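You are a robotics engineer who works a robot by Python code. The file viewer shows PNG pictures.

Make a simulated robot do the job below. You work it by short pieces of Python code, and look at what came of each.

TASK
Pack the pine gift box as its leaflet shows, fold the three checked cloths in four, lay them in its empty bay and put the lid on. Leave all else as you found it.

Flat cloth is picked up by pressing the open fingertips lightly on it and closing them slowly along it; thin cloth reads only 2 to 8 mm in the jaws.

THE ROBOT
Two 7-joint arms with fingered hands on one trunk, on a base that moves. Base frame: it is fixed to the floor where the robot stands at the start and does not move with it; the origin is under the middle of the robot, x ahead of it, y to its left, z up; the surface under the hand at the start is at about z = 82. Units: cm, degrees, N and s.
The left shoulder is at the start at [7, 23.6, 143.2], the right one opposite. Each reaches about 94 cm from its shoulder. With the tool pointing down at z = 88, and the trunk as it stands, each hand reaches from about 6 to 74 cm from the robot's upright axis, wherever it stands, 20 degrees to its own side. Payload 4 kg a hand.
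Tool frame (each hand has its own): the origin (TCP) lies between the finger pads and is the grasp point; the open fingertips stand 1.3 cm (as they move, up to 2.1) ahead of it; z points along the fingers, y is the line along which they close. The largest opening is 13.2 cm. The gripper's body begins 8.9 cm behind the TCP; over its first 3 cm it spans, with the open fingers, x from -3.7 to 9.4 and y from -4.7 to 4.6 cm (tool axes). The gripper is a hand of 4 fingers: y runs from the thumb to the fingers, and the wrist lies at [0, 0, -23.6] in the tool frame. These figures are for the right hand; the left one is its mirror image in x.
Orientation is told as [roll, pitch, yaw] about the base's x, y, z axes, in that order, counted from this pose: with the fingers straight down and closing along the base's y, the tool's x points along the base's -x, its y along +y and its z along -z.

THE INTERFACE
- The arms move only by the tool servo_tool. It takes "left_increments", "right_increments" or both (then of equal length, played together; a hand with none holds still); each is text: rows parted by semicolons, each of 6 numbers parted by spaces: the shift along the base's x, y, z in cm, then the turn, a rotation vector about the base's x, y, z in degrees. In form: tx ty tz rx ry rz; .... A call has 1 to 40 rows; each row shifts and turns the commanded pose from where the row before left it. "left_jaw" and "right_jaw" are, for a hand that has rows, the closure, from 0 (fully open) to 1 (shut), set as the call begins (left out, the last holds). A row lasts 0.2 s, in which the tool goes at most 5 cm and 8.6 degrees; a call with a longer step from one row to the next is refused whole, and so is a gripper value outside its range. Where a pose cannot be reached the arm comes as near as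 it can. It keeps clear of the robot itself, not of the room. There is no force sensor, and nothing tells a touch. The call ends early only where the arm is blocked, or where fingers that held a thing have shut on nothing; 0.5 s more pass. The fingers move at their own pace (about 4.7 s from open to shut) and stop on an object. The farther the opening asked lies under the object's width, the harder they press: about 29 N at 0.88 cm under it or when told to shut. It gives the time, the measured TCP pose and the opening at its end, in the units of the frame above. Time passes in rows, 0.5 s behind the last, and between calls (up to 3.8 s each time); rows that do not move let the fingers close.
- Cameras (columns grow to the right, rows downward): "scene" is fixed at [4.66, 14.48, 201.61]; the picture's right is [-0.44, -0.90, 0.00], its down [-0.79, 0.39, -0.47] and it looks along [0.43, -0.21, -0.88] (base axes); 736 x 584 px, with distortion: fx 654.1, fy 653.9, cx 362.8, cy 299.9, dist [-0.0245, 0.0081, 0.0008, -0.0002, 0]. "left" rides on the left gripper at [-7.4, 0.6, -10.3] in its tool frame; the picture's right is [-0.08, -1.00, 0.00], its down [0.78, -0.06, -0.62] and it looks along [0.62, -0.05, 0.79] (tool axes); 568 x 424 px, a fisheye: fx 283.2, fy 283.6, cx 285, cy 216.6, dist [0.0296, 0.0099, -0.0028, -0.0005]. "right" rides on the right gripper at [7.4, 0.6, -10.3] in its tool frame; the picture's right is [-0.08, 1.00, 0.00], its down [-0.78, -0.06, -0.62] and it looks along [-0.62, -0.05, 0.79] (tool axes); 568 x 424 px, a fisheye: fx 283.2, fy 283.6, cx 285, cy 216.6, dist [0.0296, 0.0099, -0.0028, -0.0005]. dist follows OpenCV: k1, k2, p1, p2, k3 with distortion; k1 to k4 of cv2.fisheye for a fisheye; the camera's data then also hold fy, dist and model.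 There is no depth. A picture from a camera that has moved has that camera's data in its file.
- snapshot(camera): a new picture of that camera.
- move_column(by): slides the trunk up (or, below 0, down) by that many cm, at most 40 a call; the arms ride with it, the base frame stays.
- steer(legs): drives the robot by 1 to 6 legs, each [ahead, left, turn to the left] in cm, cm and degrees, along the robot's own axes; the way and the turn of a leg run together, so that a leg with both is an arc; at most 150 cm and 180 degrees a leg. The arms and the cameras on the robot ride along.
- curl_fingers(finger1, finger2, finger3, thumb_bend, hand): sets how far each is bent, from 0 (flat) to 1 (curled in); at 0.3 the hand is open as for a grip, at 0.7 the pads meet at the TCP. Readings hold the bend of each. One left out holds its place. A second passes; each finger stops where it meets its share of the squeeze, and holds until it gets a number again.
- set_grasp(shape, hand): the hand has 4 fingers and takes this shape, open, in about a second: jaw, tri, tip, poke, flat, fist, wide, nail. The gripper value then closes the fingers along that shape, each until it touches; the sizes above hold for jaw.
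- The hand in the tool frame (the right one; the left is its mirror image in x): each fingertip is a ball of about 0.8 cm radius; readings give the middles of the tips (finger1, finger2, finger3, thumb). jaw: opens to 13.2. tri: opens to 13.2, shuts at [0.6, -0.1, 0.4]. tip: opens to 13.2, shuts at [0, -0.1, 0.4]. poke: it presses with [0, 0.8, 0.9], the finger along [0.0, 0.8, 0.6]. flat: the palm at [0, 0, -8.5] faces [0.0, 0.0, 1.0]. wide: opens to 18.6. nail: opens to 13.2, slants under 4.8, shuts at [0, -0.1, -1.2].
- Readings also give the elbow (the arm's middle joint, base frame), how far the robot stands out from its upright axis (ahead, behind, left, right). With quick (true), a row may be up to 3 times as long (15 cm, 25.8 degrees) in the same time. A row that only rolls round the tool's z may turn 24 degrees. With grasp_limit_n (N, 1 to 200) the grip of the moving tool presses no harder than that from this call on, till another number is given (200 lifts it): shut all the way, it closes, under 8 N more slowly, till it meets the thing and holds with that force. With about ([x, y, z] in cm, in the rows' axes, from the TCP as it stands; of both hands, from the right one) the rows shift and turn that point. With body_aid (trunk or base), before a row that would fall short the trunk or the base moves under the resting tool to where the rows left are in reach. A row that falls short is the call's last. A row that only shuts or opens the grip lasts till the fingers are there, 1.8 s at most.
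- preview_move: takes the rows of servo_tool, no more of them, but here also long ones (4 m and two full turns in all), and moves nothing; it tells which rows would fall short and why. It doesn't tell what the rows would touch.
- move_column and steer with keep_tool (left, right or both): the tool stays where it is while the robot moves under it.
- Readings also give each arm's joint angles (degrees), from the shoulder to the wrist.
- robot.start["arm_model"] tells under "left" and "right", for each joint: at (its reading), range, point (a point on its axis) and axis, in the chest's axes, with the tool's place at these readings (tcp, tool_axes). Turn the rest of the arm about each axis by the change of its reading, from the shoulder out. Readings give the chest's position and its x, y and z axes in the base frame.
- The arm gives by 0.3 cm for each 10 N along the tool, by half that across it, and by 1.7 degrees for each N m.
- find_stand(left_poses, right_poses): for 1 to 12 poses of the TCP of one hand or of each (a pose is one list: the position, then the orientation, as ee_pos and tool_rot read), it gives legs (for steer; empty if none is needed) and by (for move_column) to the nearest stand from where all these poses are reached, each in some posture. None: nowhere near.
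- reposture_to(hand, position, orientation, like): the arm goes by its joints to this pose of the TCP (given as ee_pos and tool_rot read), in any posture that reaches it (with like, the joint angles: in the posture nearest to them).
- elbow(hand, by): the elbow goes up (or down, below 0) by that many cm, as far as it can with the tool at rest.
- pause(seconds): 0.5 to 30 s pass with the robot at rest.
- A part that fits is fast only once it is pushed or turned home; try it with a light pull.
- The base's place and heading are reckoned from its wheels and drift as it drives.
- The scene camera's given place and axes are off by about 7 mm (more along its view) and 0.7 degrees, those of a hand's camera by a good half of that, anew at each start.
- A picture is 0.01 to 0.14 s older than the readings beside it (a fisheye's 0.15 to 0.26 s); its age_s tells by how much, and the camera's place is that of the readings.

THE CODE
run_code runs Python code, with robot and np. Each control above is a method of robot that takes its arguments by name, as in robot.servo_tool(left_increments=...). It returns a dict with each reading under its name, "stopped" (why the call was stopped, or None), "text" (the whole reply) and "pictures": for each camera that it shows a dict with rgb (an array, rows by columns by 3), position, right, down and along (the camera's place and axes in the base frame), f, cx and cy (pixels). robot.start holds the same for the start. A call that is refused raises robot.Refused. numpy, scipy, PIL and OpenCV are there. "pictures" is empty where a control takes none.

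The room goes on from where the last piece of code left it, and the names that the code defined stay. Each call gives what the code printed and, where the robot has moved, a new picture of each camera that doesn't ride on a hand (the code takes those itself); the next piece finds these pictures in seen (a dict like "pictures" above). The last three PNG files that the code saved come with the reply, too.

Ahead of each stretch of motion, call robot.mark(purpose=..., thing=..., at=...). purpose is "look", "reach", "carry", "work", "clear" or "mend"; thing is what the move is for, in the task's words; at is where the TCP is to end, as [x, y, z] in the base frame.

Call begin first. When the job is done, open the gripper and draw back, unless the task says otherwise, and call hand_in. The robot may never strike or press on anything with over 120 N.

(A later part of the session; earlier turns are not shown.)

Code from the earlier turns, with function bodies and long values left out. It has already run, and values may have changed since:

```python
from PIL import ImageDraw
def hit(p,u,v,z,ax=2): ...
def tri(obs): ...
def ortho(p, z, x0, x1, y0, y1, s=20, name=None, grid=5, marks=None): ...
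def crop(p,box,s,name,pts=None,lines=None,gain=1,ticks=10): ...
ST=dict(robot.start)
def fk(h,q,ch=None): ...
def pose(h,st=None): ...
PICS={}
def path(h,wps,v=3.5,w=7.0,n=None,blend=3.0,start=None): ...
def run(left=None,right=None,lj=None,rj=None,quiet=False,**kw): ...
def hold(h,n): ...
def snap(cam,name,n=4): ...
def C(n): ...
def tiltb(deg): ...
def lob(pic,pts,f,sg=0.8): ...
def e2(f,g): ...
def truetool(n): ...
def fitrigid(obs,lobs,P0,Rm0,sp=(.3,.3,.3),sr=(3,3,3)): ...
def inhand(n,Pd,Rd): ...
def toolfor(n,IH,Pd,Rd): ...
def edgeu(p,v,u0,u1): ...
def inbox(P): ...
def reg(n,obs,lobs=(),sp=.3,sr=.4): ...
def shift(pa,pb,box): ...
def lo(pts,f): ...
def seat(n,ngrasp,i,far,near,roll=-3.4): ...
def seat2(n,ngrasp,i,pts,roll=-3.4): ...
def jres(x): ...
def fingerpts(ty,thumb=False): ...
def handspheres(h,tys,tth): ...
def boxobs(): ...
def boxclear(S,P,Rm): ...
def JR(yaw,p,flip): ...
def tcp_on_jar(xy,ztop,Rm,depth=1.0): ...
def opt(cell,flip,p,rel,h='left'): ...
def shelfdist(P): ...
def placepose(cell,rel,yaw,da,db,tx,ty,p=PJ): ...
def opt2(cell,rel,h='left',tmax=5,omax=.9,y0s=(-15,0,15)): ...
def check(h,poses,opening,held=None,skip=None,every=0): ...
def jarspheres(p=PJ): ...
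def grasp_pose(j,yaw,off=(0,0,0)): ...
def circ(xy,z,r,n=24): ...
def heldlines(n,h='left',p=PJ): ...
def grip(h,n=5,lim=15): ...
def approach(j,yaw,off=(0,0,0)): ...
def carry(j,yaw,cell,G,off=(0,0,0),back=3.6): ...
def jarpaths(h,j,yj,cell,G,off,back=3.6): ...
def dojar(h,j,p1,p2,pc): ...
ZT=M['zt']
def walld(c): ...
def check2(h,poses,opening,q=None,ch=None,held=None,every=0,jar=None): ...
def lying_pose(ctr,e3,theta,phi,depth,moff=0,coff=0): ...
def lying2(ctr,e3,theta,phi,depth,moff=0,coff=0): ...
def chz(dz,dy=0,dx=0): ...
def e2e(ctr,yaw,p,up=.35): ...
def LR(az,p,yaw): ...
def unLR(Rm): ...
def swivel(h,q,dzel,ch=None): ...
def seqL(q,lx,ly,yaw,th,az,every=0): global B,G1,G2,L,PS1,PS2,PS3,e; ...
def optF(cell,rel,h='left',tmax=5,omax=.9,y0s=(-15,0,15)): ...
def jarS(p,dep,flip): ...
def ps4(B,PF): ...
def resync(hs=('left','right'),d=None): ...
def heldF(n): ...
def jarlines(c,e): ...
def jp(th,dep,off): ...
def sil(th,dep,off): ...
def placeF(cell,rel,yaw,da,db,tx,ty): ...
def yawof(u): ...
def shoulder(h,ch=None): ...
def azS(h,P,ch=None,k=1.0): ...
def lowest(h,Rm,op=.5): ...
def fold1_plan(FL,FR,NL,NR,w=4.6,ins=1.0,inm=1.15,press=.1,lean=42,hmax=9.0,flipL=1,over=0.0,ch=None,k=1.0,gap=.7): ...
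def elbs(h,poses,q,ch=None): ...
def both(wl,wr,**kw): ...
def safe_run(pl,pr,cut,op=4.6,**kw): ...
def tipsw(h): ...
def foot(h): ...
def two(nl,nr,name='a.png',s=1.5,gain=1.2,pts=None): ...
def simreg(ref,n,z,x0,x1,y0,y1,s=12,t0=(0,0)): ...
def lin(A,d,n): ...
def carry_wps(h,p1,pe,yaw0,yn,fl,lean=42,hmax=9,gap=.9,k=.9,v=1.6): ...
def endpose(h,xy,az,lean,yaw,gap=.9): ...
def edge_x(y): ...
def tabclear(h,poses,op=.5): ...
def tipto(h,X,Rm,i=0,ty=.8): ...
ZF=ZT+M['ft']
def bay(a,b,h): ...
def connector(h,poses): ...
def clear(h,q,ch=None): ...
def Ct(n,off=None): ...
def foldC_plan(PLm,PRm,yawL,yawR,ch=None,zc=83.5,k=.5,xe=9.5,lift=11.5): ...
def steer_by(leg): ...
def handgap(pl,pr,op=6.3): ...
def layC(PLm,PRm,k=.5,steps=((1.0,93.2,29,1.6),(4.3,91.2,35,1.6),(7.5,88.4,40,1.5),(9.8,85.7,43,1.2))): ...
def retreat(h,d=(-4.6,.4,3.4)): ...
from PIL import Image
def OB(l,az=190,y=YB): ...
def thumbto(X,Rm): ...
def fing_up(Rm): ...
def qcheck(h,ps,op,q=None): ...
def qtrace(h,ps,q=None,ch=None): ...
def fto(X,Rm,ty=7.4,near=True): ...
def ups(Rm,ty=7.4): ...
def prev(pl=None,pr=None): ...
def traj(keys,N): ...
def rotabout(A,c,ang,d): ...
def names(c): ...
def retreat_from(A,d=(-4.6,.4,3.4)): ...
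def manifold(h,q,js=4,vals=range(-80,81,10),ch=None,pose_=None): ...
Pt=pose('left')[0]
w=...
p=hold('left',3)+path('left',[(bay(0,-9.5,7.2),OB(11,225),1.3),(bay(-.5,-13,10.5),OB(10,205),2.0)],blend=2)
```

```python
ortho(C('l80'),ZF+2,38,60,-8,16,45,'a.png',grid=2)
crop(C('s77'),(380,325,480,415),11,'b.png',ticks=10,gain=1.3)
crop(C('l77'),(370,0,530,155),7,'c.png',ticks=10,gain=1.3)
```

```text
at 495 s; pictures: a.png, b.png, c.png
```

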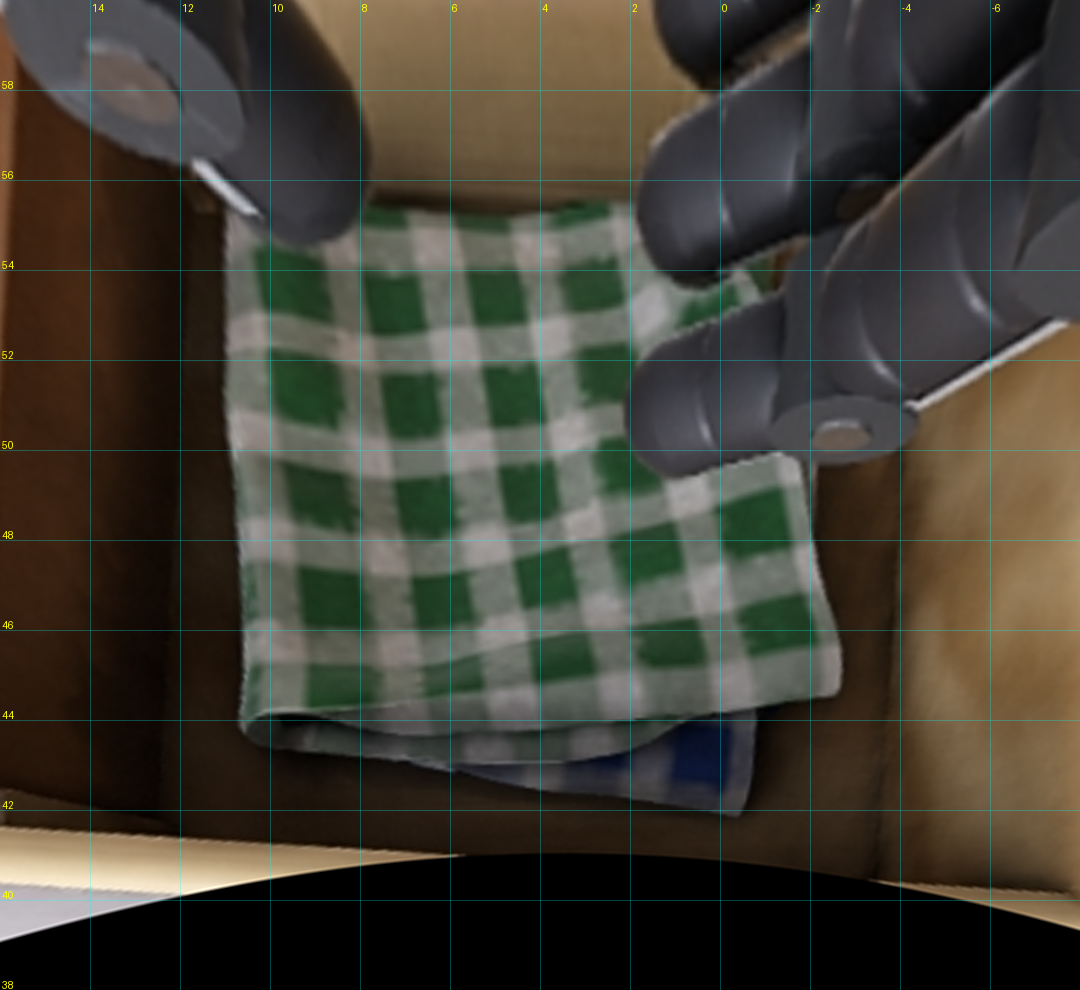

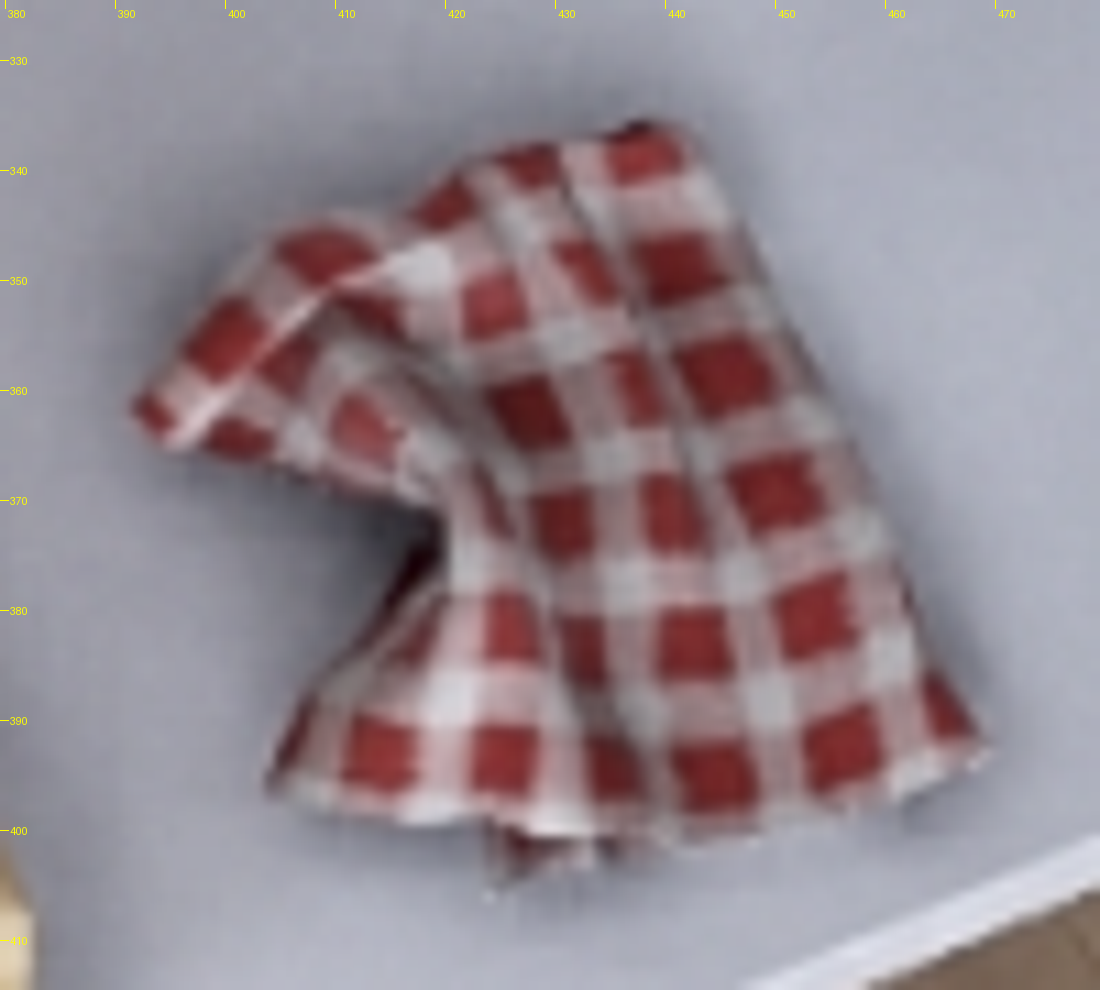

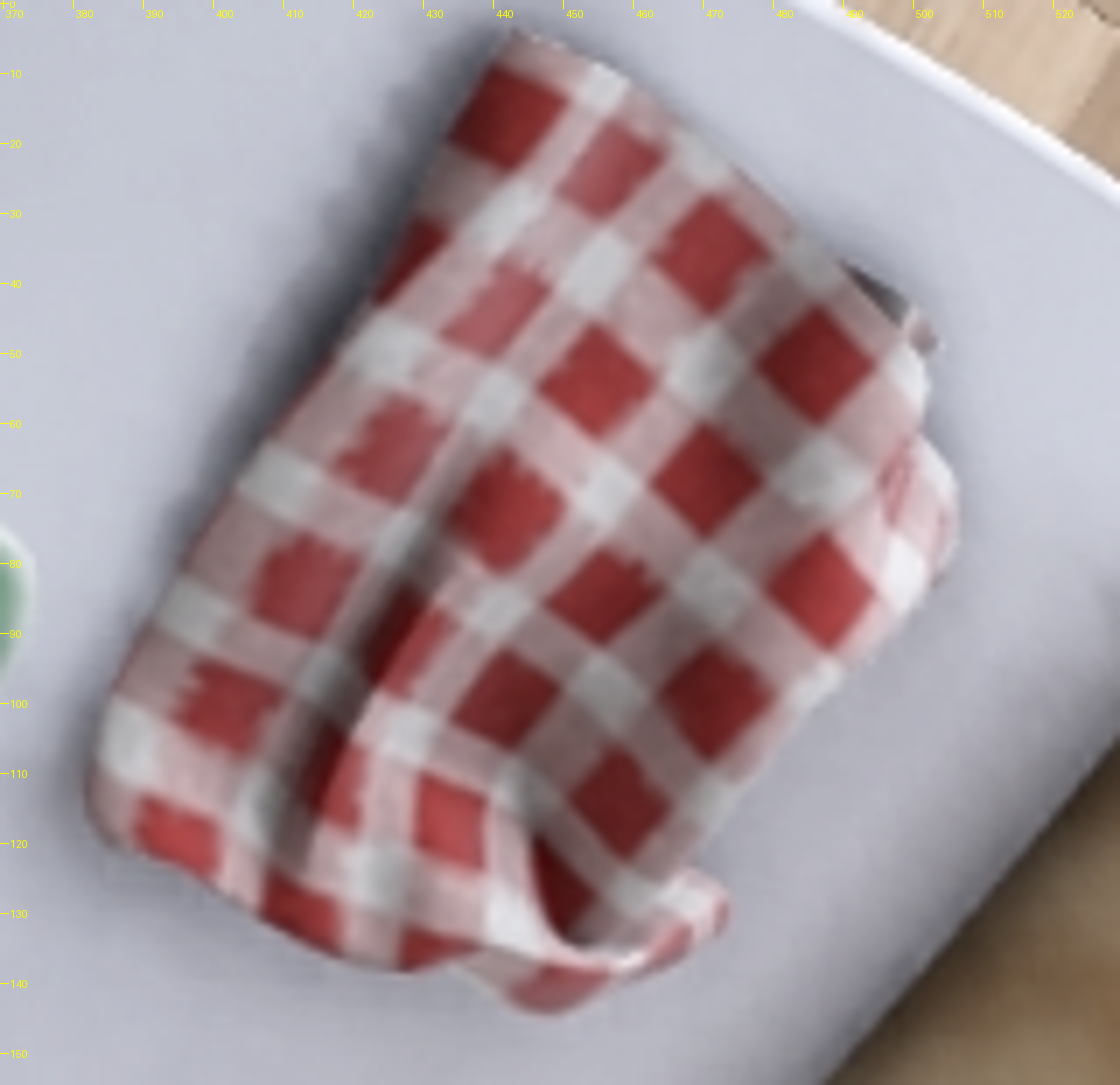

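```python
def sheet(names,name,s=1.1,cols=3,gain=1.25):
    ims=[]
    for n in names:
        im=Image.fromarray(np.clip(PICS[n]['rgb']*gain,0,255).astype(np.uint8))
        if n[0]=='s': im=im.crop((330,280,614,492)).resize((568,424),Image.LANCZOS)
        im=im.resize((int(568*s),int(424*s)),Image.LANCZOS); ImageDraw.Draw(im).text((5,5),n,fill=(255,0,255)); ims.append(im)
    rows=(len(ims)+cols-1)//cols; I=Image.new('RGB',(ims[0].width*cols,ims[0].height*rows))
    for i,im in enumerate(ims): I.paste(im,((i%cols)*im.width,(i//cols)*im.height))
    I.save(name)
sheet(['s31','s32','s33','s34','s36','l37'],'a.png'); sheet(['l38','l39','l55','l56','s38','s39'],'b.png')
```

```text
at 495 s; pictures: a.png, b.png
```

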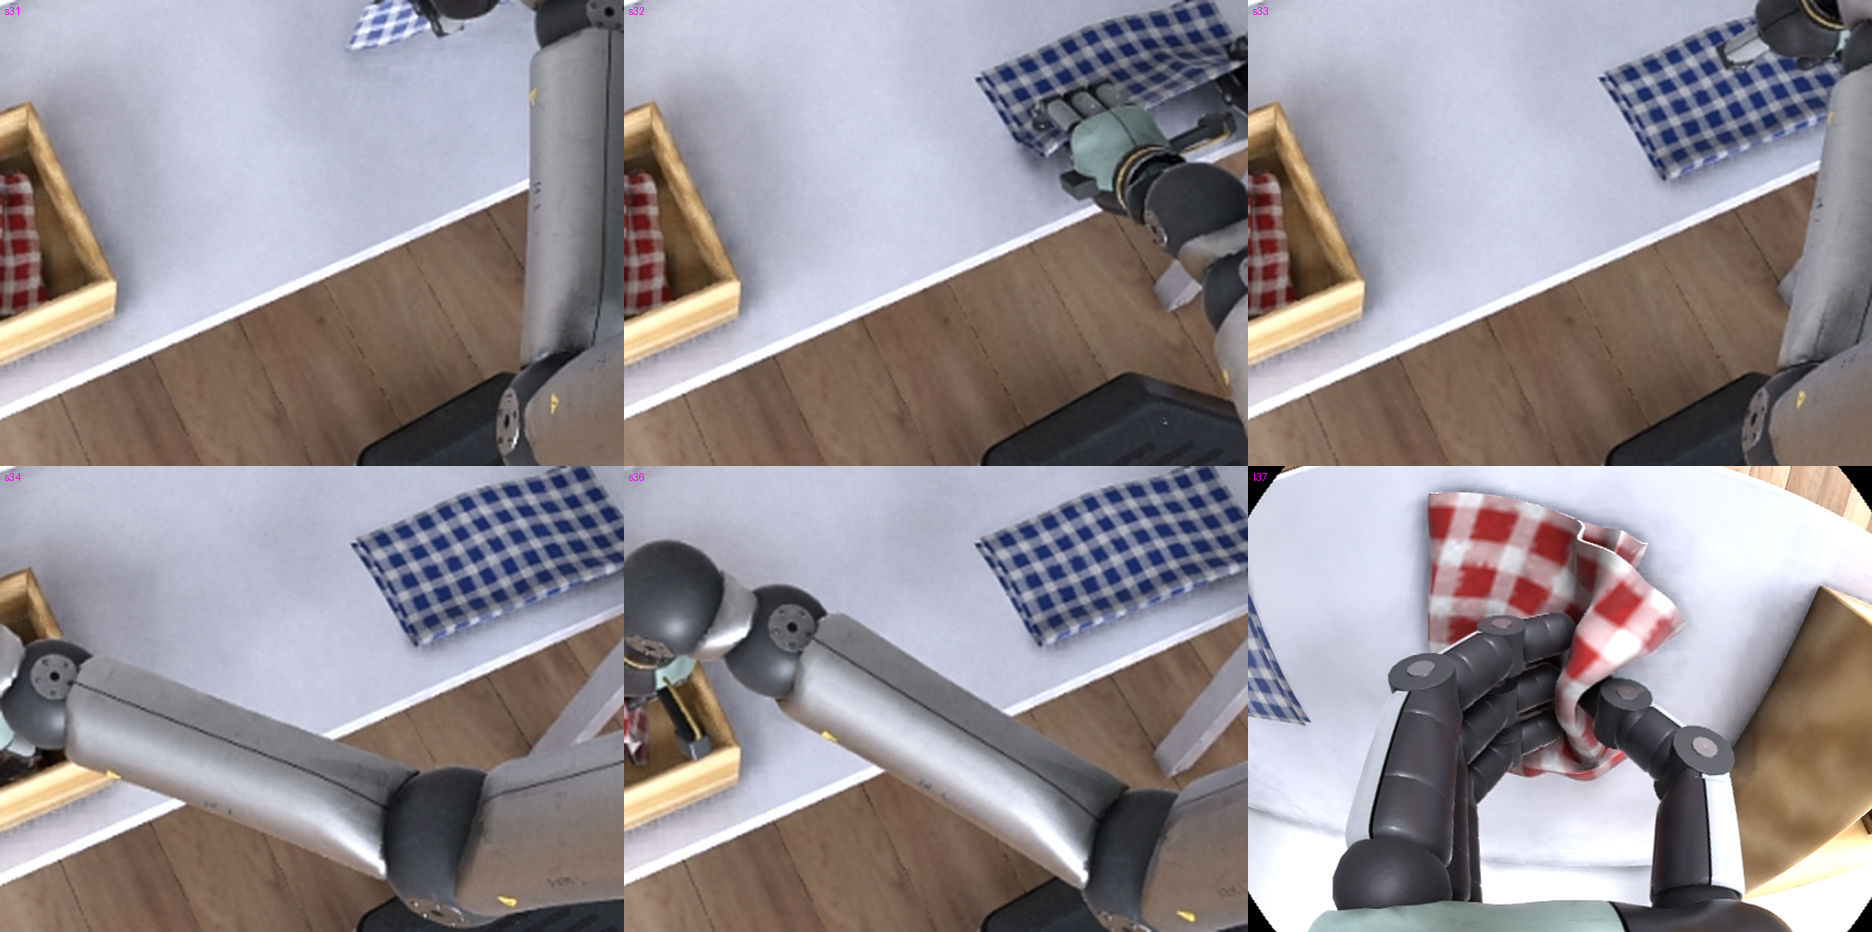

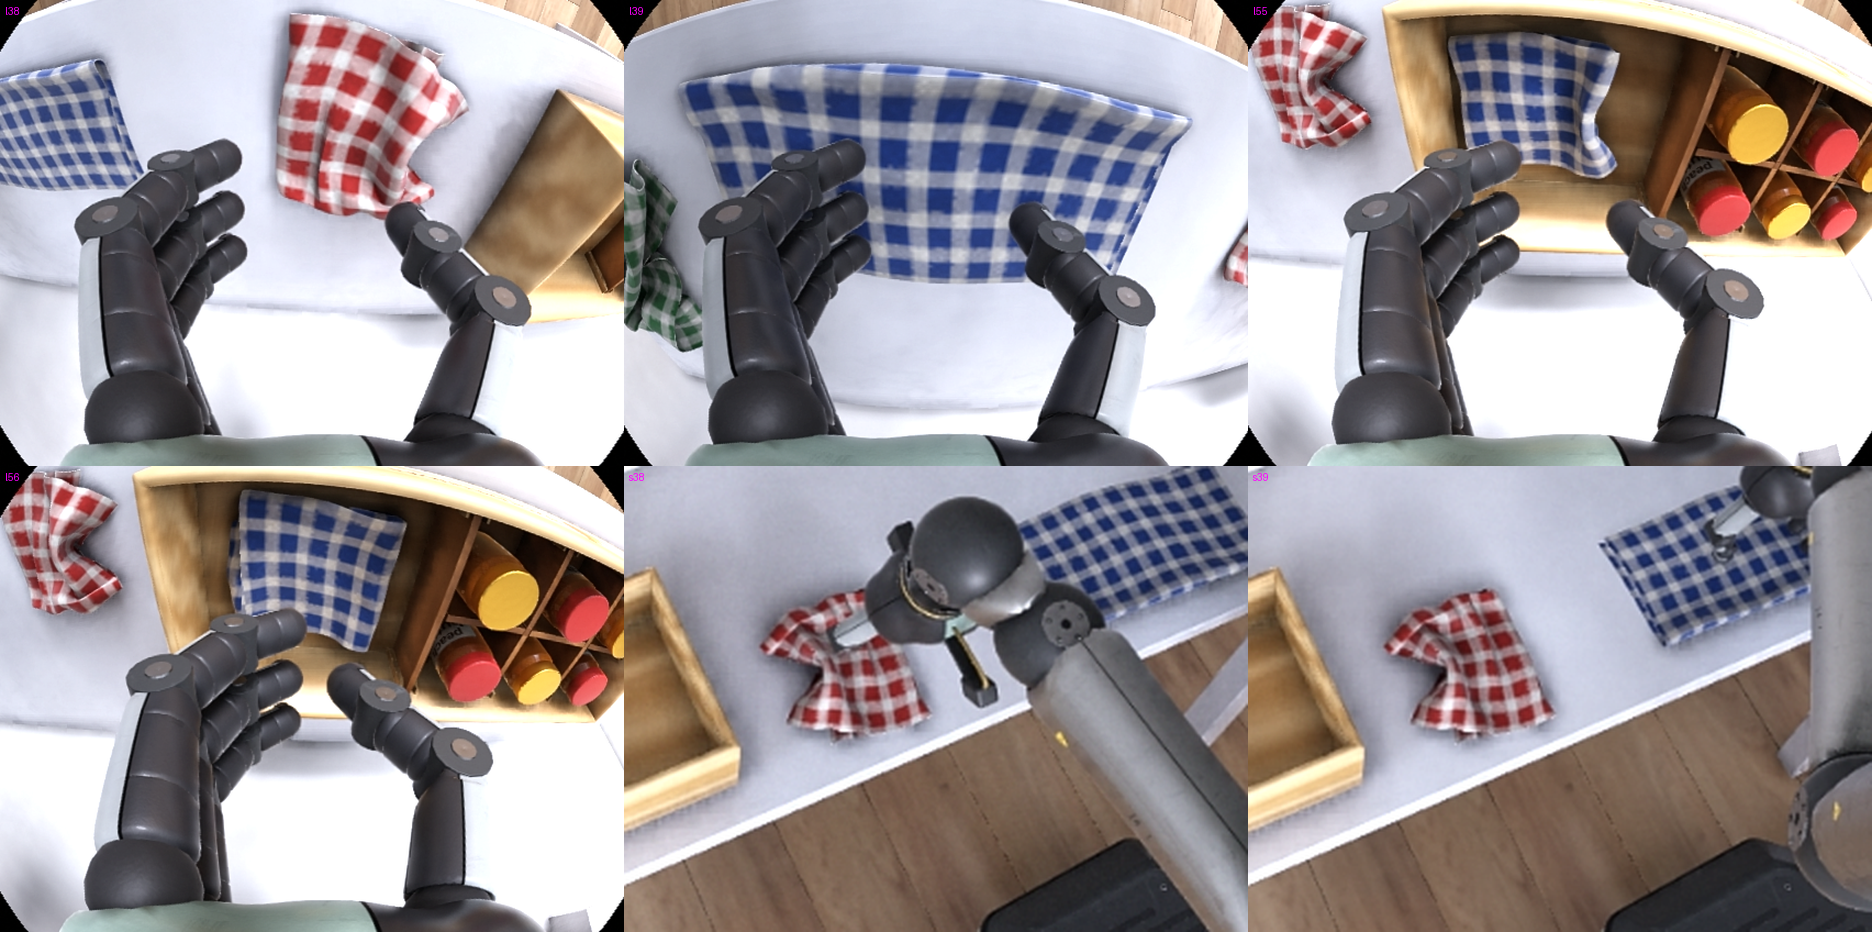

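```python
crop(C('l37'),(150,10,410,200),5,'a.png',ticks=10,gain=1.2)
crop(C('l38'),(240,0,440,210),5,'b.png',ticks=10,gain=1.2)
crop(C('l56'),(0,0,130,145),7,'c.png',ticks=10,gain=1.2)
for nm,obs in (('A',[('s77',404,396),('l38',425,100),('l56',107,37)]),('D',[('s77',424,405),('l38',403,49),('l77',503,48)]),('crease near',[('s77',469,393),('l38',264,13),('l77',443,4)]),('far left',[('s77',392,362),('l56',110,113)]),('far right',[('s77',440,336),('l38',254,178),('l77',381,115)])):
    print(nm,tri([(C(n),u,v) for n,u,v in obs]))
```

```text
A (array([ 42.16, -11.19,  82.51]), [0.37, 0.12, 0.3])
D (array([ 38.61, -13.88,  82.51]), [0.12, 0.18, 0.13])
crease near (array([ 36.74, -22.58,  82.93]), [0.23, 0.21, 0.1])
far left (array([ 49.02, -12.29,  83.97]), [0.36, 0.36])
far right (array([ 49.79, -23.93,  83.09]), [0.2, 0.31, 0.2])
at 495 s; pictures: a.png, b.png, c.png
```

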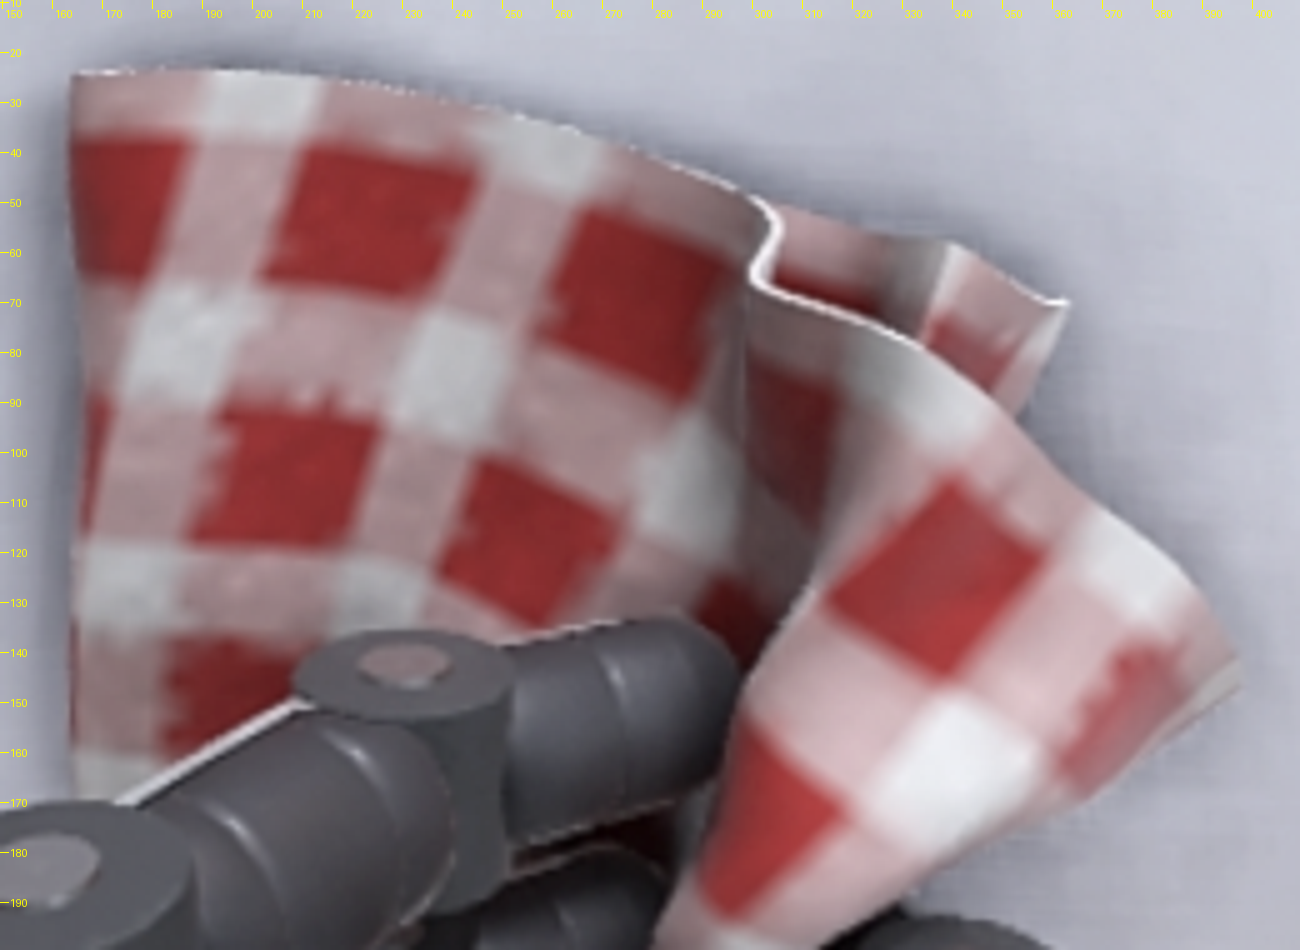

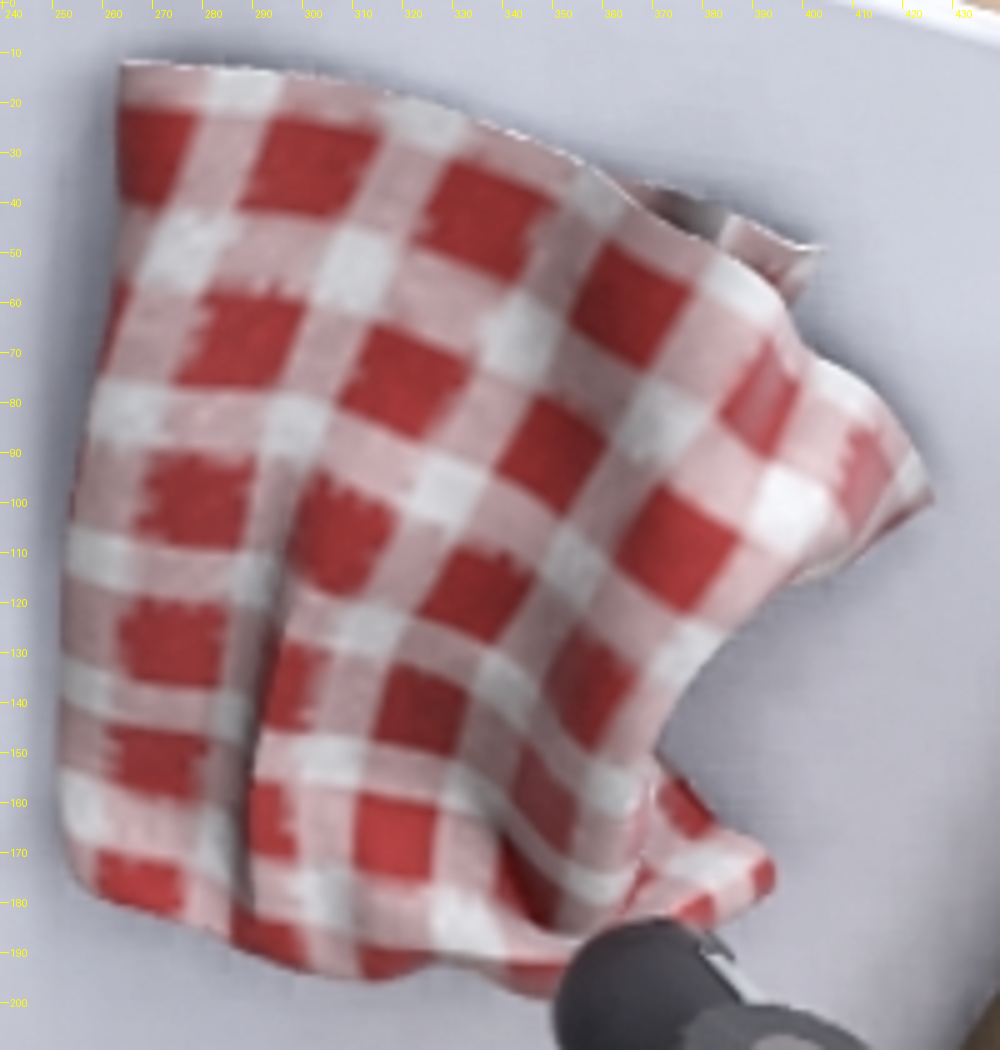

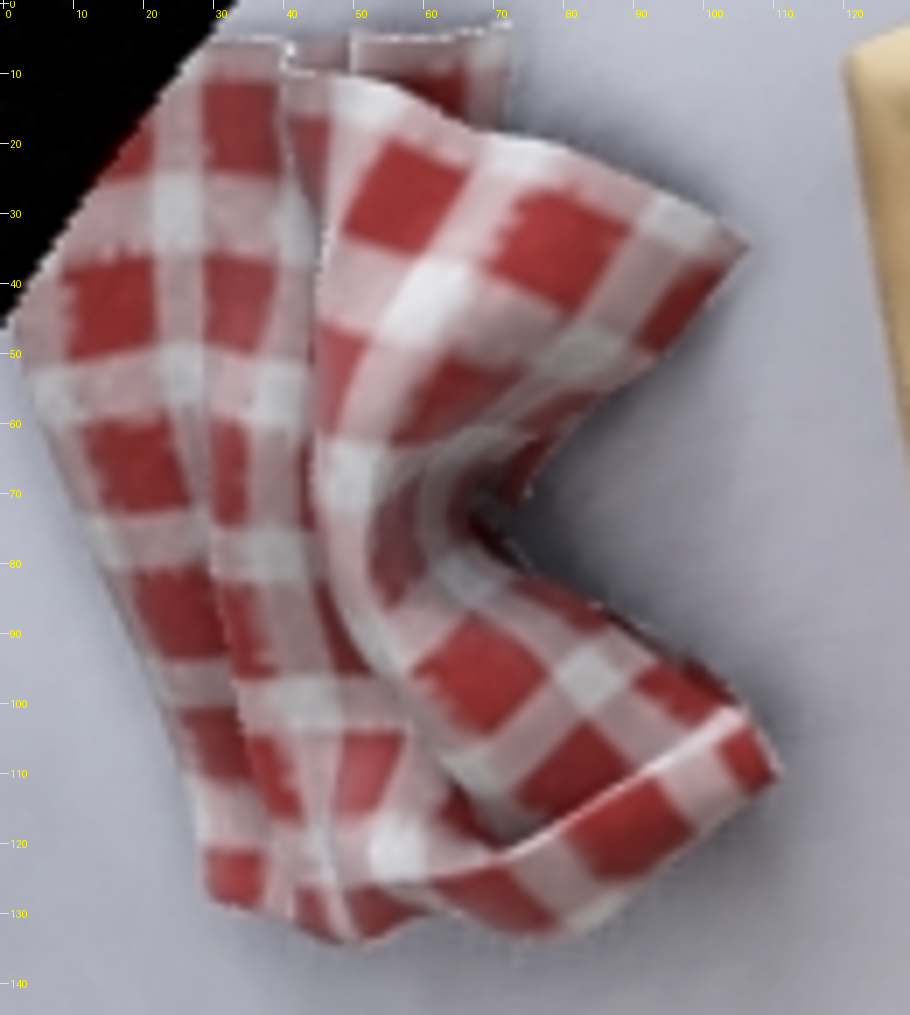

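```python
RLd=LR(198,16,-172); ty=2.45; zd=83.42
c0=np.array([43.3,-22.2,zd]); c1=np.array([43.1,-54.3,zd])
print(ups(RLd,ty))
wl=[(bay(-2,-17,12.5),OB(13,198),2.5),([45,-12,94],LR(198,15,-178),3.5),fto(c0+[0,1,3.5],RLd,ty)+(3.0,),fto(c0+[0,0,1.2],RLd,ty)+(1.5,),fto(c0,RLd,ty)+(.7,)]
pl=path('left',wl,blend=2); dl=[fto(x,RLd,ty) for x in traj([(0,c0),(1,c1)],14)]
ql=check2('left',pl+dl,3.3,every=4); print(prev(pl+dl))
for yw in (90,-90):
    VA=LR(180,0,yw)
    pr=path('right',[([41,-62,93],LR(195,18,yw*.5),3),([42,-47,88],LR(205,9,yw),3),([42,-45.6,84],VA,1.5)],w=8)
    print(yw,len(pr),qtrace('right',pr)[1])
```

```text
[0.  0.6 1.2 1. ]
0 [48.01  3.42 93.79] [   8.    5.   28.   95.   21.  -94. -142.] j6 {'shelf': 4.7, 'box': 4.4, 'wall': 23.1, 'table': 9.7, 'lim': 20.9, 'jars': 8.7}
4 [45.64 -6.88 94.65] [  -4.    1.   14.  110.   26.  -93. -130.] block {'shelf': 6.5, 'box': 2.5, 'wall': 24.7, 'table': 10.4, 'lim': 22.0, 'jars': 17.9}
8 [ 45.01 -17.31  89.18] [ -10.    2.   -5.  108.   35.  -81. -113.] j6 {'shelf': 9.0, 'box': 6.5, 'wall': 24.3, 'table': 4.9, 'lim': 25.0, 'jars': 26.4}
12 [ 45.01 -19.53  84.81] [ -10.   -3.   -4.  101.   33.  -73. -112.] j6 {'shelf': 10.7, 'box': 8.3, 'wall': 24.1, 'table': 0.6, 'lim': 20.1, 'jars': 28.4}
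16 [ 44.98 -24.55  84.64] [  -9.   -1.  -15.   99.   41.  -73. -109.] j6 {'shelf': 10.6, 'box': 13.3, 'wall': 23.9, 'table': 0.4, 'lim': 22.4, 'jars': 33.4}
20 [ 44.91 -35.58  84.64] [  -1.   -1.  -36.   91.   58.  -73. -105.] j6 {'shelf': 10.1, 'box': 24.3, 'wall': 23.2, 'table': 0.4, 'lim': 21.8, 'jars': 44.4}
24 [ 44.84 -46.6   84.64] [   5.  -11.  -46.   77.   65.  -70. -100.] j6 {'shelf': 9.5, 'box': 35.4, 'wall': 22.6, 'table': 0.4, 'lim': 12.0, 'jars': 55.5}
27 [ 44.81 -51.63  84.64] [  8. -17. -48.  68.  64. -67. -97.] j6 {'shelf': 9.3, 'box': 40.4, 'wall': 22.3, 'table': 0.4, 'lim': 5.8, 'jars': 60.5}
{'shelf': (4.7, 0), 'box': (2.1, 3), 'wall': (22.3, 27), 'table': (0.4, 13), 'jars': (8.7, 0), 'ik': (0.0, 27), 'q6': (95, 2), 'lim': (5.8, 27)}
every row is in reach
90 18 {'q2min': 7, 'lim': 0, 'shelf': 0.7, 'ik': np.float64(0.0), 'end': [32, 7, -56, 71, -81, -60, -49]}
-90 17 {'q2min': 7, 'lim': 0, 'shelf': 0.7, 'ik': np.float64(0.0), 'end': [32, 7, -57, 71, -81, -60, 131]}
at 495 s; pictures: scene
```

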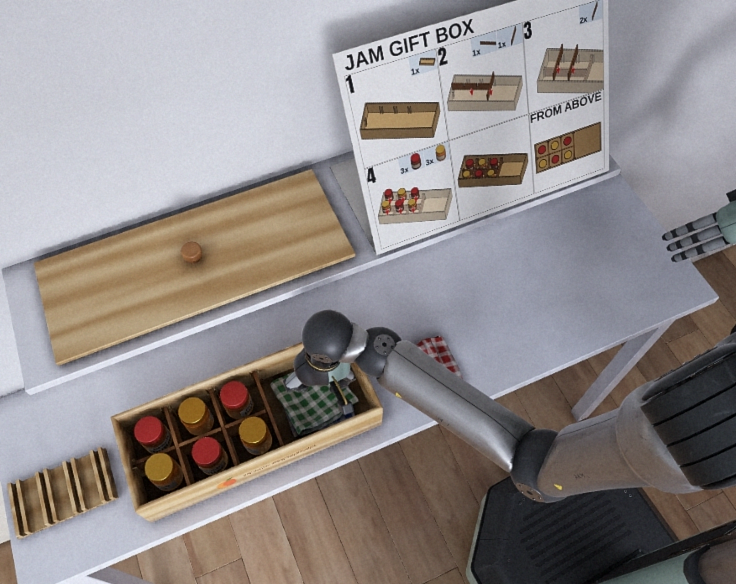

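```python
qR=np.array(ST['right_joint angles'])
mf=manifold('right',qR,js=1,vals=range(-10,60,8))
for v,(x,e,c) in mf.items():
    out=[]
    for yw in (90,):
        VA=LR(180,0,yw)
        pr=path('right',[([41,-62,93],LR(195,18,yw*.5),3),([42,-47,88],LR(205,9,yw),3),([42,-45.6,84],VA,1.5)],w=8)
        out.append(qtrace('right',pr,q=x)[1])
    print(v,np.round(x),np.round(e,1),round(c,3),out)
for op_,ty in ((10,5.8),):
  for az,l,yw in ((198,16,-172),(200,10,-172),(215,10,-172),(185,12,-180)):
    RLd=LR(az,l,yw)
    wl=[(bay(-2,-17,13),OB(13,198),2.5),([45,-12,94.5],LR(198,15,-178),3.5),fto(c0+[0,0,3.5],RLd,ty)+(3.0,),fto(c0+[0,0,1.2],RLd,ty)+(1.5,),fto(c0,RLd,ty)+(.7,)]
    pl=path('left',wl,blend=2); dl=[fto(x,RLd,ty) for x in traj([(0,c0),(1,c1)],14)]
    print(az,l,yw,ups(RLd,ty),qtrace('left',pl+dl)[1],qcheck('left',pl,op_)[1]['box'])
```

```text
-10 [   4.  -10.   46.  115. -133.  -81.    2.] [ 12.  -65.2 110.7] 0.023 [{'q2min': 7, 'lim': 0, 'shelf': 0.7, 'ik': np.float64(0.0), 'end': [32, 7, -56, 71, -81, -60, -49]}]
-2 [  -5.   -2.   36.  118. -108.  -75.  -10.] [  6.5 -69.5 110.2] 0.0 [{'q2min': 7, 'lim': 0, 'shelf': 0.7, 'ik': np.float64(0.0), 'end': [32, 7, -56, 71, -81, -60, -49]}]
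6 [-10.   6.  29. 120. -98. -70.  -9.] [  3.8 -74.  110.7] 0.0 [{'q2min': 7, 'lim': 0, 'shelf': 0.7, 'ik': np.float64(0.0), 'end': [32, 7, -56, 71, -81, -60, -49]}]
14 [-13.  14.  22. 120. -90. -66.  -6.] [  2.3 -78.4 111.8] 0.0 [{'q2min': 7, 'lim': 0, 'shelf': 0.7, 'ik': np.float64(0.0), 'end': [32, 7, -56, 71, -81, -60, -49]}]
22 [-16.  22.  16. 121. -84. -63.  -2.] [  1.6 -82.7 113.5] 0.0 [{'q2min': 7, 'lim': 0, 'shelf': 0.7, 'ik': np.float64(0.0), 'end': [32, 7, -56, 71, -81, -60, -49]}]
30 [-17.  30.  11. 122. -78. -59.   2.] [  1.5 -86.8 115.6] 0.0 [{'q2min': 7, 'lim': 0, 'shelf': 0.7, 'ik': np.float64(0.0), 'end': [32, 7, -56, 71, -81, -60, -49]}]
38 [-17.  38.   5. 122. -72. -56.   6.] [  2.1 -90.5 118.1] 0.0 [{'q2min': 7, 'lim': 0, 'shelf': 0.7, 'ik': np.float64(0.0), 'end': [32, 7, -56, 71, -81, -60, -49]}]
46 [-17.  46.  -1. 123. -66. -53.  10.] [  3.3 -93.8 120.9] 0.0 [{'q2min': 7, 'lim': 0, 'shelf': 0.7, 'ik': np.float64(0.0), 'end': [32, 7, -56, 71, -81, -60, -49]}]
54 [-15.  54.  -9. 123. -60. -51.  14.] [  5.  -96.7 124.1] 0.0 [{'q2min': 7, 'lim': 0, 'shelf': 0.7, 'ik': np.float64(0.0), 'end': [32, 7, -56, 71, -81, -60, -49]}]
198 16 -172 [0.  0.6 1.2 1.3] {'q2min': -14, 'lim': 9, 'shelf': 4.6, 'ik': np.float64(0.0), 'end': [5, -14, -46, 75, 68, -68, -103]} (1.7, 1)
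200 10 -172 [0.  0.4 0.8 0.9] {'q2min': -9, 'lim': 14, 'shelf': 4.6, 'ik': np.float64(0.0), 'end': [9, -9, -49, 75, 55, -80, -88]} (1.6, 7)
215 10 -172 [0.  0.4 0.7 1.4] {'q2min': -7, 'lim': 16, 'shelf': 4.6, 'ik': np.float64(0.0), 'end': [12, -7, -53, 74, 52, -85, -81]} (1.7, 1)
185 12 -180 [0.  0.5 1.  0.8] {'q2min': -12, 'lim': 11, 'shelf': 4.6, 'ik': np.float64(0.0), 'end': [6, -12, -43, 76, 55, -74, -102]} (1.7, 1)
at 495 s; pictures: none, as the robot has not moved
```

```python
def trydown(h,q,z=111.8):
    tr=[q]; 
    for i in range(12):
        zc_=fk(h,q)[2][3][2]
        if zc_<z+.2: break
        q=swivel(h,q,max(-1.5,z-zc_)); tr.append(q)
    T=np.array(tr); return q,round(float(np.abs(T[:,4]).max())),min(clear(h,x)[0] for x in T),np.round(fk(h,q)[2][3],1)
for P_,az,l in (([40,-58,92],200,20),([40,-58,92],230,20),([40,-58,92],170,22),([39,-54,91],200,20),([39,-54,91],170,20),([38,-54,90],200,12)):
    pr=path('right',[(P_,LR(az,l,70),3)],w=8); qe,info=qtrace('right',pr)
    qd,m5,cl,el=trydown('right',qe)
    p3=path('right',[([42,-46.5,87.5],LR(205,8,90),3),([42,-45.6,84],LR(180,0,90),1.5)],start=pr[-1])
    print(P_,az,l,info,'| down',np.round(qd),m5,cl,el,'|',qtrace('right',p3,q=qd)[1])
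```

```text
[40, -58, 92] 200 20 {'q2min': 34, 'lim': 16, 'shelf': 12.7, 'ik': np.float64(0.0), 'end': [7, 34, -38, 116, -68, -66, -45]} | down [ -7.  19. -18. 117. -67. -74. -68.] 69 12.7 [  6.4 -79.4 111.8] | {'q2min': -2, 'lim': 8, 'shelf': 5.1, 'ik': np.float64(0.0), 'end': [15, -2, -28, 74, -72, -85, -80]}
[40, -58, 92] 230 20 {'q2min': 35, 'lim': 11, 'shelf': 12.1, 'ik': np.float64(0.0), 'end': [7, 35, -32, 114, -73, -51, -44]} | down [ -2.  19. -12. 112. -84. -61. -55.] 84 12.1 [  9.  -79.8 112. ] | {'q2min': 6, 'lim': 0, 'shelf': 1.1, 'ik': np.float64(0.0), 'end': [29, 6, -52, 71, -82, -64, -52]}
[40, -58, 92] 170 22 {'q2min': 21, 'lim': 0, 'shelf': 12.6, 'ik': np.float64(0.0), 'end': [5, 21, -33, 113, -84, -85, -38]} | down [  3.  19. -30. 113. -84. -87. -42.] 84 12.6 [ 11.5 -78.8 111.9] | {'q2min': 0, 'lim': 0, 'shelf': 3.5, 'ik': np.float64(0.0), 'end': [19, 0, -33, 72, -79, -80, -69]}
[39, -54, 91] 200 20 {'q2min': 30, 'lim': 19, 'shelf': 13.3, 'ik': np.float64(0.0), 'end': [9, 30, -44, 114, -63, -70, -46]} | down [ -8.  20. -28. 116. -43. -77. -83.] 63 13.5 [  5.5 -79.3 111.8] | {'q2min': -3, 'lim': 20, 'shelf': 6.9, 'ik': np.float64(0.0), 'end': [9, -3, -26, 80, -53, -89, -101]}
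[39, -54, 91] 170 20 {'q2min': 15, 'lim': 0, 'shelf': 11.2, 'ik': np.float64(0.0), 'end': [4, 15, -34, 109, -84, -90, -40]} | down [  4.  15. -34. 109. -84. -90. -40.] 84 11.2 [ 12.2 -75.9 111.3] | {'q2min': 0, 'lim': 0, 'shelf': 3.3, 'ik': np.float64(0.0), 'end': [19, 0, -34, 72, -80, -79, -67]}
[38, -54, 90] 200 12 {'q2min': 29, 'lim': 0, 'shelf': 8.2, 'ik': np.float64(0.0), 'end': [25, 29, -58, 108, -84, -61, -16]} | down [  4.  18. -30. 107. -84. -75. -42.] 84 8.2 [ 12.4 -78.  111.8] | {'q2min': -2, 'lim': 0, 'shelf': 4.6, 'ik': np.float64(0.0), 'end': [16, -2, -29, 74, -75, -84, -76]}
at 495 s; pictures: none, as the robot has not moved
```

```python
ty=5.8; RLd=LR(212,11,-172)
wl=[(bay(-1.5,-15,13.5),OB(12,200),2.2),([45,-11,95.5],LR(200,14,-178),3.2),fto(c0+[0,0,4],RLd,ty)+(3.0,),fto(c0+[0,0,1.2],RLd,ty)+(1.5,),fto(c0,RLd,ty)+(.7,)]
pl=path('left',wl,blend=2); dl=[fto(x,RLd,ty) for x in traj([(0,c0),(1,c1)],13)]
print(qtrace('left',pl+dl)[1],qcheck('left',pl,10)[1],prev(pl+dl))
robot.mark(purpose='reach',thing='red checked cloth',at=pl[-1][0].tolist())
safe_run(pl,None,7,lj=.24)
print(tipsw('left'))
snap('left','l81'); crop(C('l81'),(0,0,568,424),2,'a.png',ticks=20,gain=1.2)
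```

```text
{'q2min': -7, 'lim': 16, 'shelf': 4.5, 'ik': np.float64(0.0), 'end': [12, -7, -54, 75, 52, -84, -80]} {'shelf': (4.5, 0), 'box': (1.9, 7), 'wall': (23.0, 0), 'table': (0.4, 14), 'jars': (5.9, 0), 'ik': (0.0, 14), 'q6': (97, 4), 'lim': (17.9, 2)} every row is in reach
left [ 44.58 -16.1   84.61] [-4.4, 10.0, -172.3] open 9.9 err [-0.04  0.13 -0.15] 0.1 q [-7.3, 1.6, -3.0, 98.6, 31.8, -80.8, -110.7] elb [5.68, -20.7, 110.21]
right [ 40.12 -77.77  95.06] [2.1, -21.8, -5.5] open 13.2 err [ 0.2   0.22 -0.05] 0.2 q [-16.5, 46.6, -2.1, 122.9, -65.6, -53.2, 10.7] elb [3.49, -93.79, 121.19]
t 499.5 base [0.2, -44.43, 0.2] chest [0.32, -45.25, 145.04] stopped None
[[ 43.19 -22.12  83.3 ]
 [ 45.54 -21.69  83.77]
 [ 47.73 -21.48  84.08]
 [ 43.82 -10.12  84.68]]
at 500 s; pictures: scene, a.png
```

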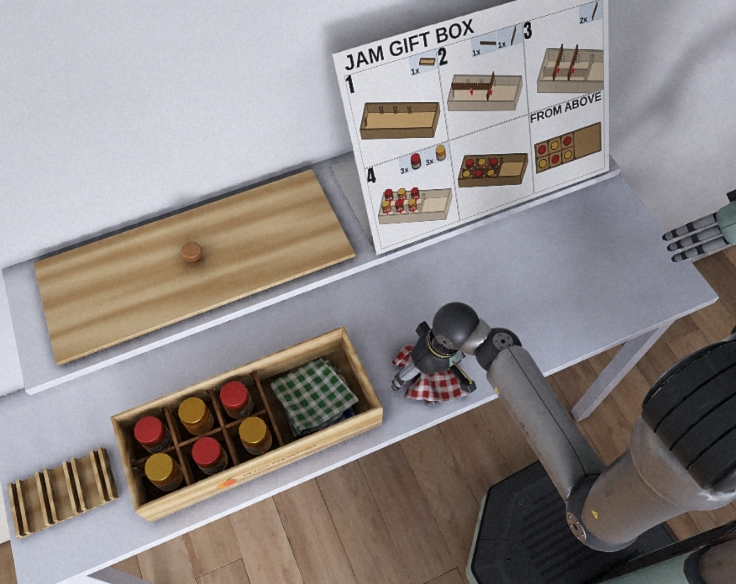

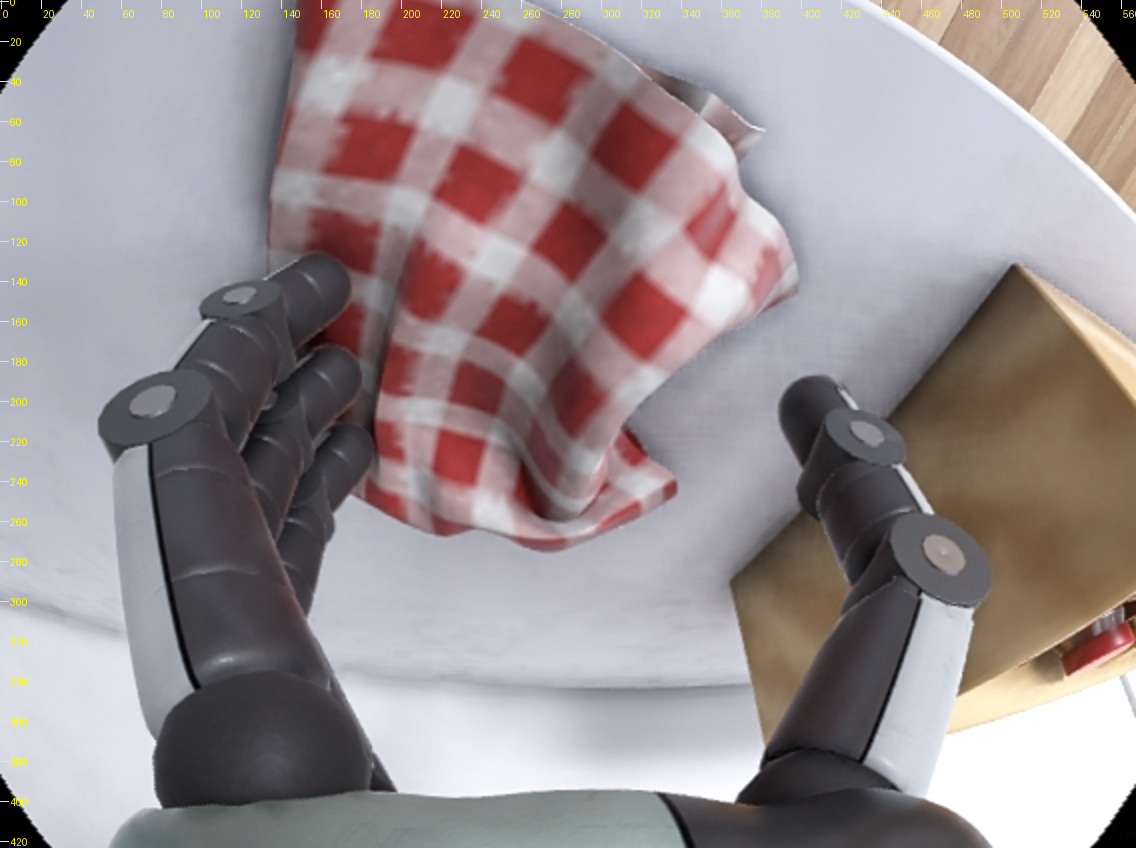

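```python
c0[2]=c1[2]=83.22
dl=[fto(c0+[0,0,.06],RLd,ty),fto(c0,RLd,ty)]+[fto(x,RLd,ty) for x in traj([(0,c0),(1,c1)],14)]
print(qtrace('left',dl)[1])
robot.mark(purpose='carry',thing='red checked cloth',at=dl[-1][0].tolist())
run(left=dl[:10],quiet=True); print(ST['left_joint angles'],ST['left_elbow'],qtrace('left',dl[10:])[1])
assert ST['left_elbow'][2]<114
run(left=dl[10:])
snap('left','l82'); crop(C('l82'),(0,0,568,424),2,'a.png',ticks=20,gain=1.2)
```

```text
{'q2min': -7, 'lim': 16, 'shelf': 7.7, 'ik': np.float64(0.0), 'end': [12, -7, -53, 74, 54, -83, -82]}
[3.1, 4.8, -40.7, 90.6, 50.3, -84.1, -91.6] [11.31, -20.7, 110.49] {'q2min': -7, 'lim': 16, 'shelf': 7.7, 'ik': np.float64(0.0), 'end': [12, -7, -53, 74, 54, -83, -82]}
left [ 44.43 -48.09  84.48] [-4.2, 10.0, -172.2] open 10.05 err [ 0.01  0.24 -0.08] 0.3 q [12.0, -3.2, -54.5, 78.0, 39.1, -85.4, -66.8] elb [16.0, -25.98, 111.7]
right [ 40.09 -77.75  95.08] [2.1, -21.8, -5.5] open 13.2 err [ 0.17  0.24 -0.03] 0.2 q [-16.4, 46.5, -2.1, 122.9, -65.7, -53.4, 10.8] elb [3.49, -93.79, 121.19]
t 504.1 base [0.2, -44.43, 0.2] chest [0.33, -45.29, 145.04] stopped None
at 504 s; pictures: scene, a.png
```

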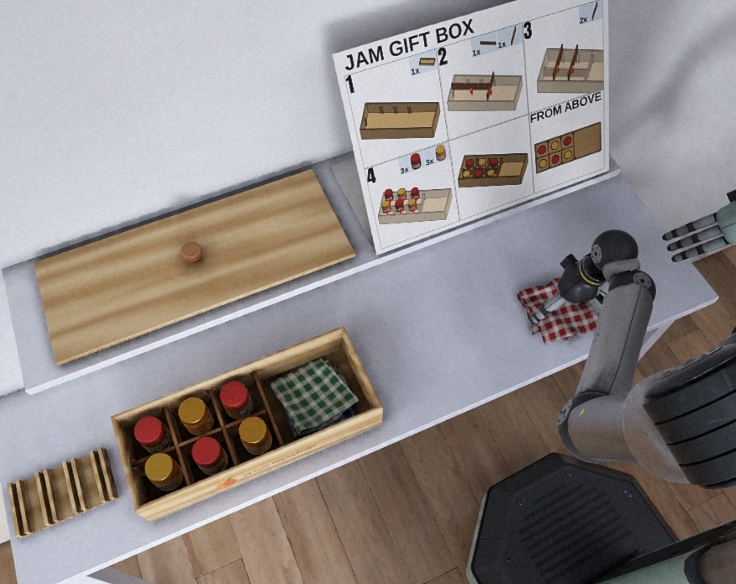

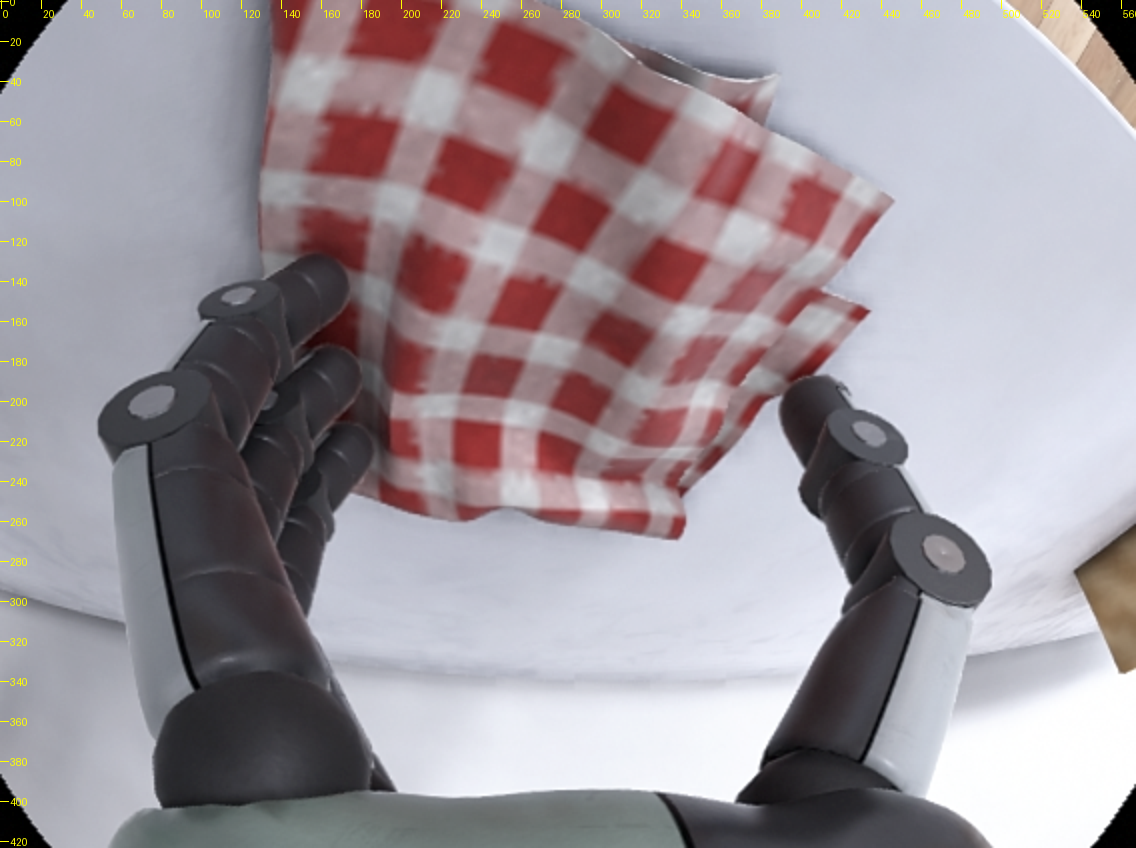

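```python
snap('scene','s82')
ortho(C('l82'),ZT+.3,33,53,-60,-36,45,'a.png',grid=1)
ortho(C('s82'),ZT+.3,33,53,-60,-36,45,'b.png',grid=1)
for nm,uv in (('A',(446,100)),("A2",(434,155)),('D',(389,37))): print(nm,hit(C('l82'),*uv,ZT+.25))
```

```text
A [ 38.79 -42.11  82.51]
A2 [ 41.76 -40.94  82.51]
D [ 37.16 -45.94  82.51]
at 504 s; pictures: a.png, b.png
```

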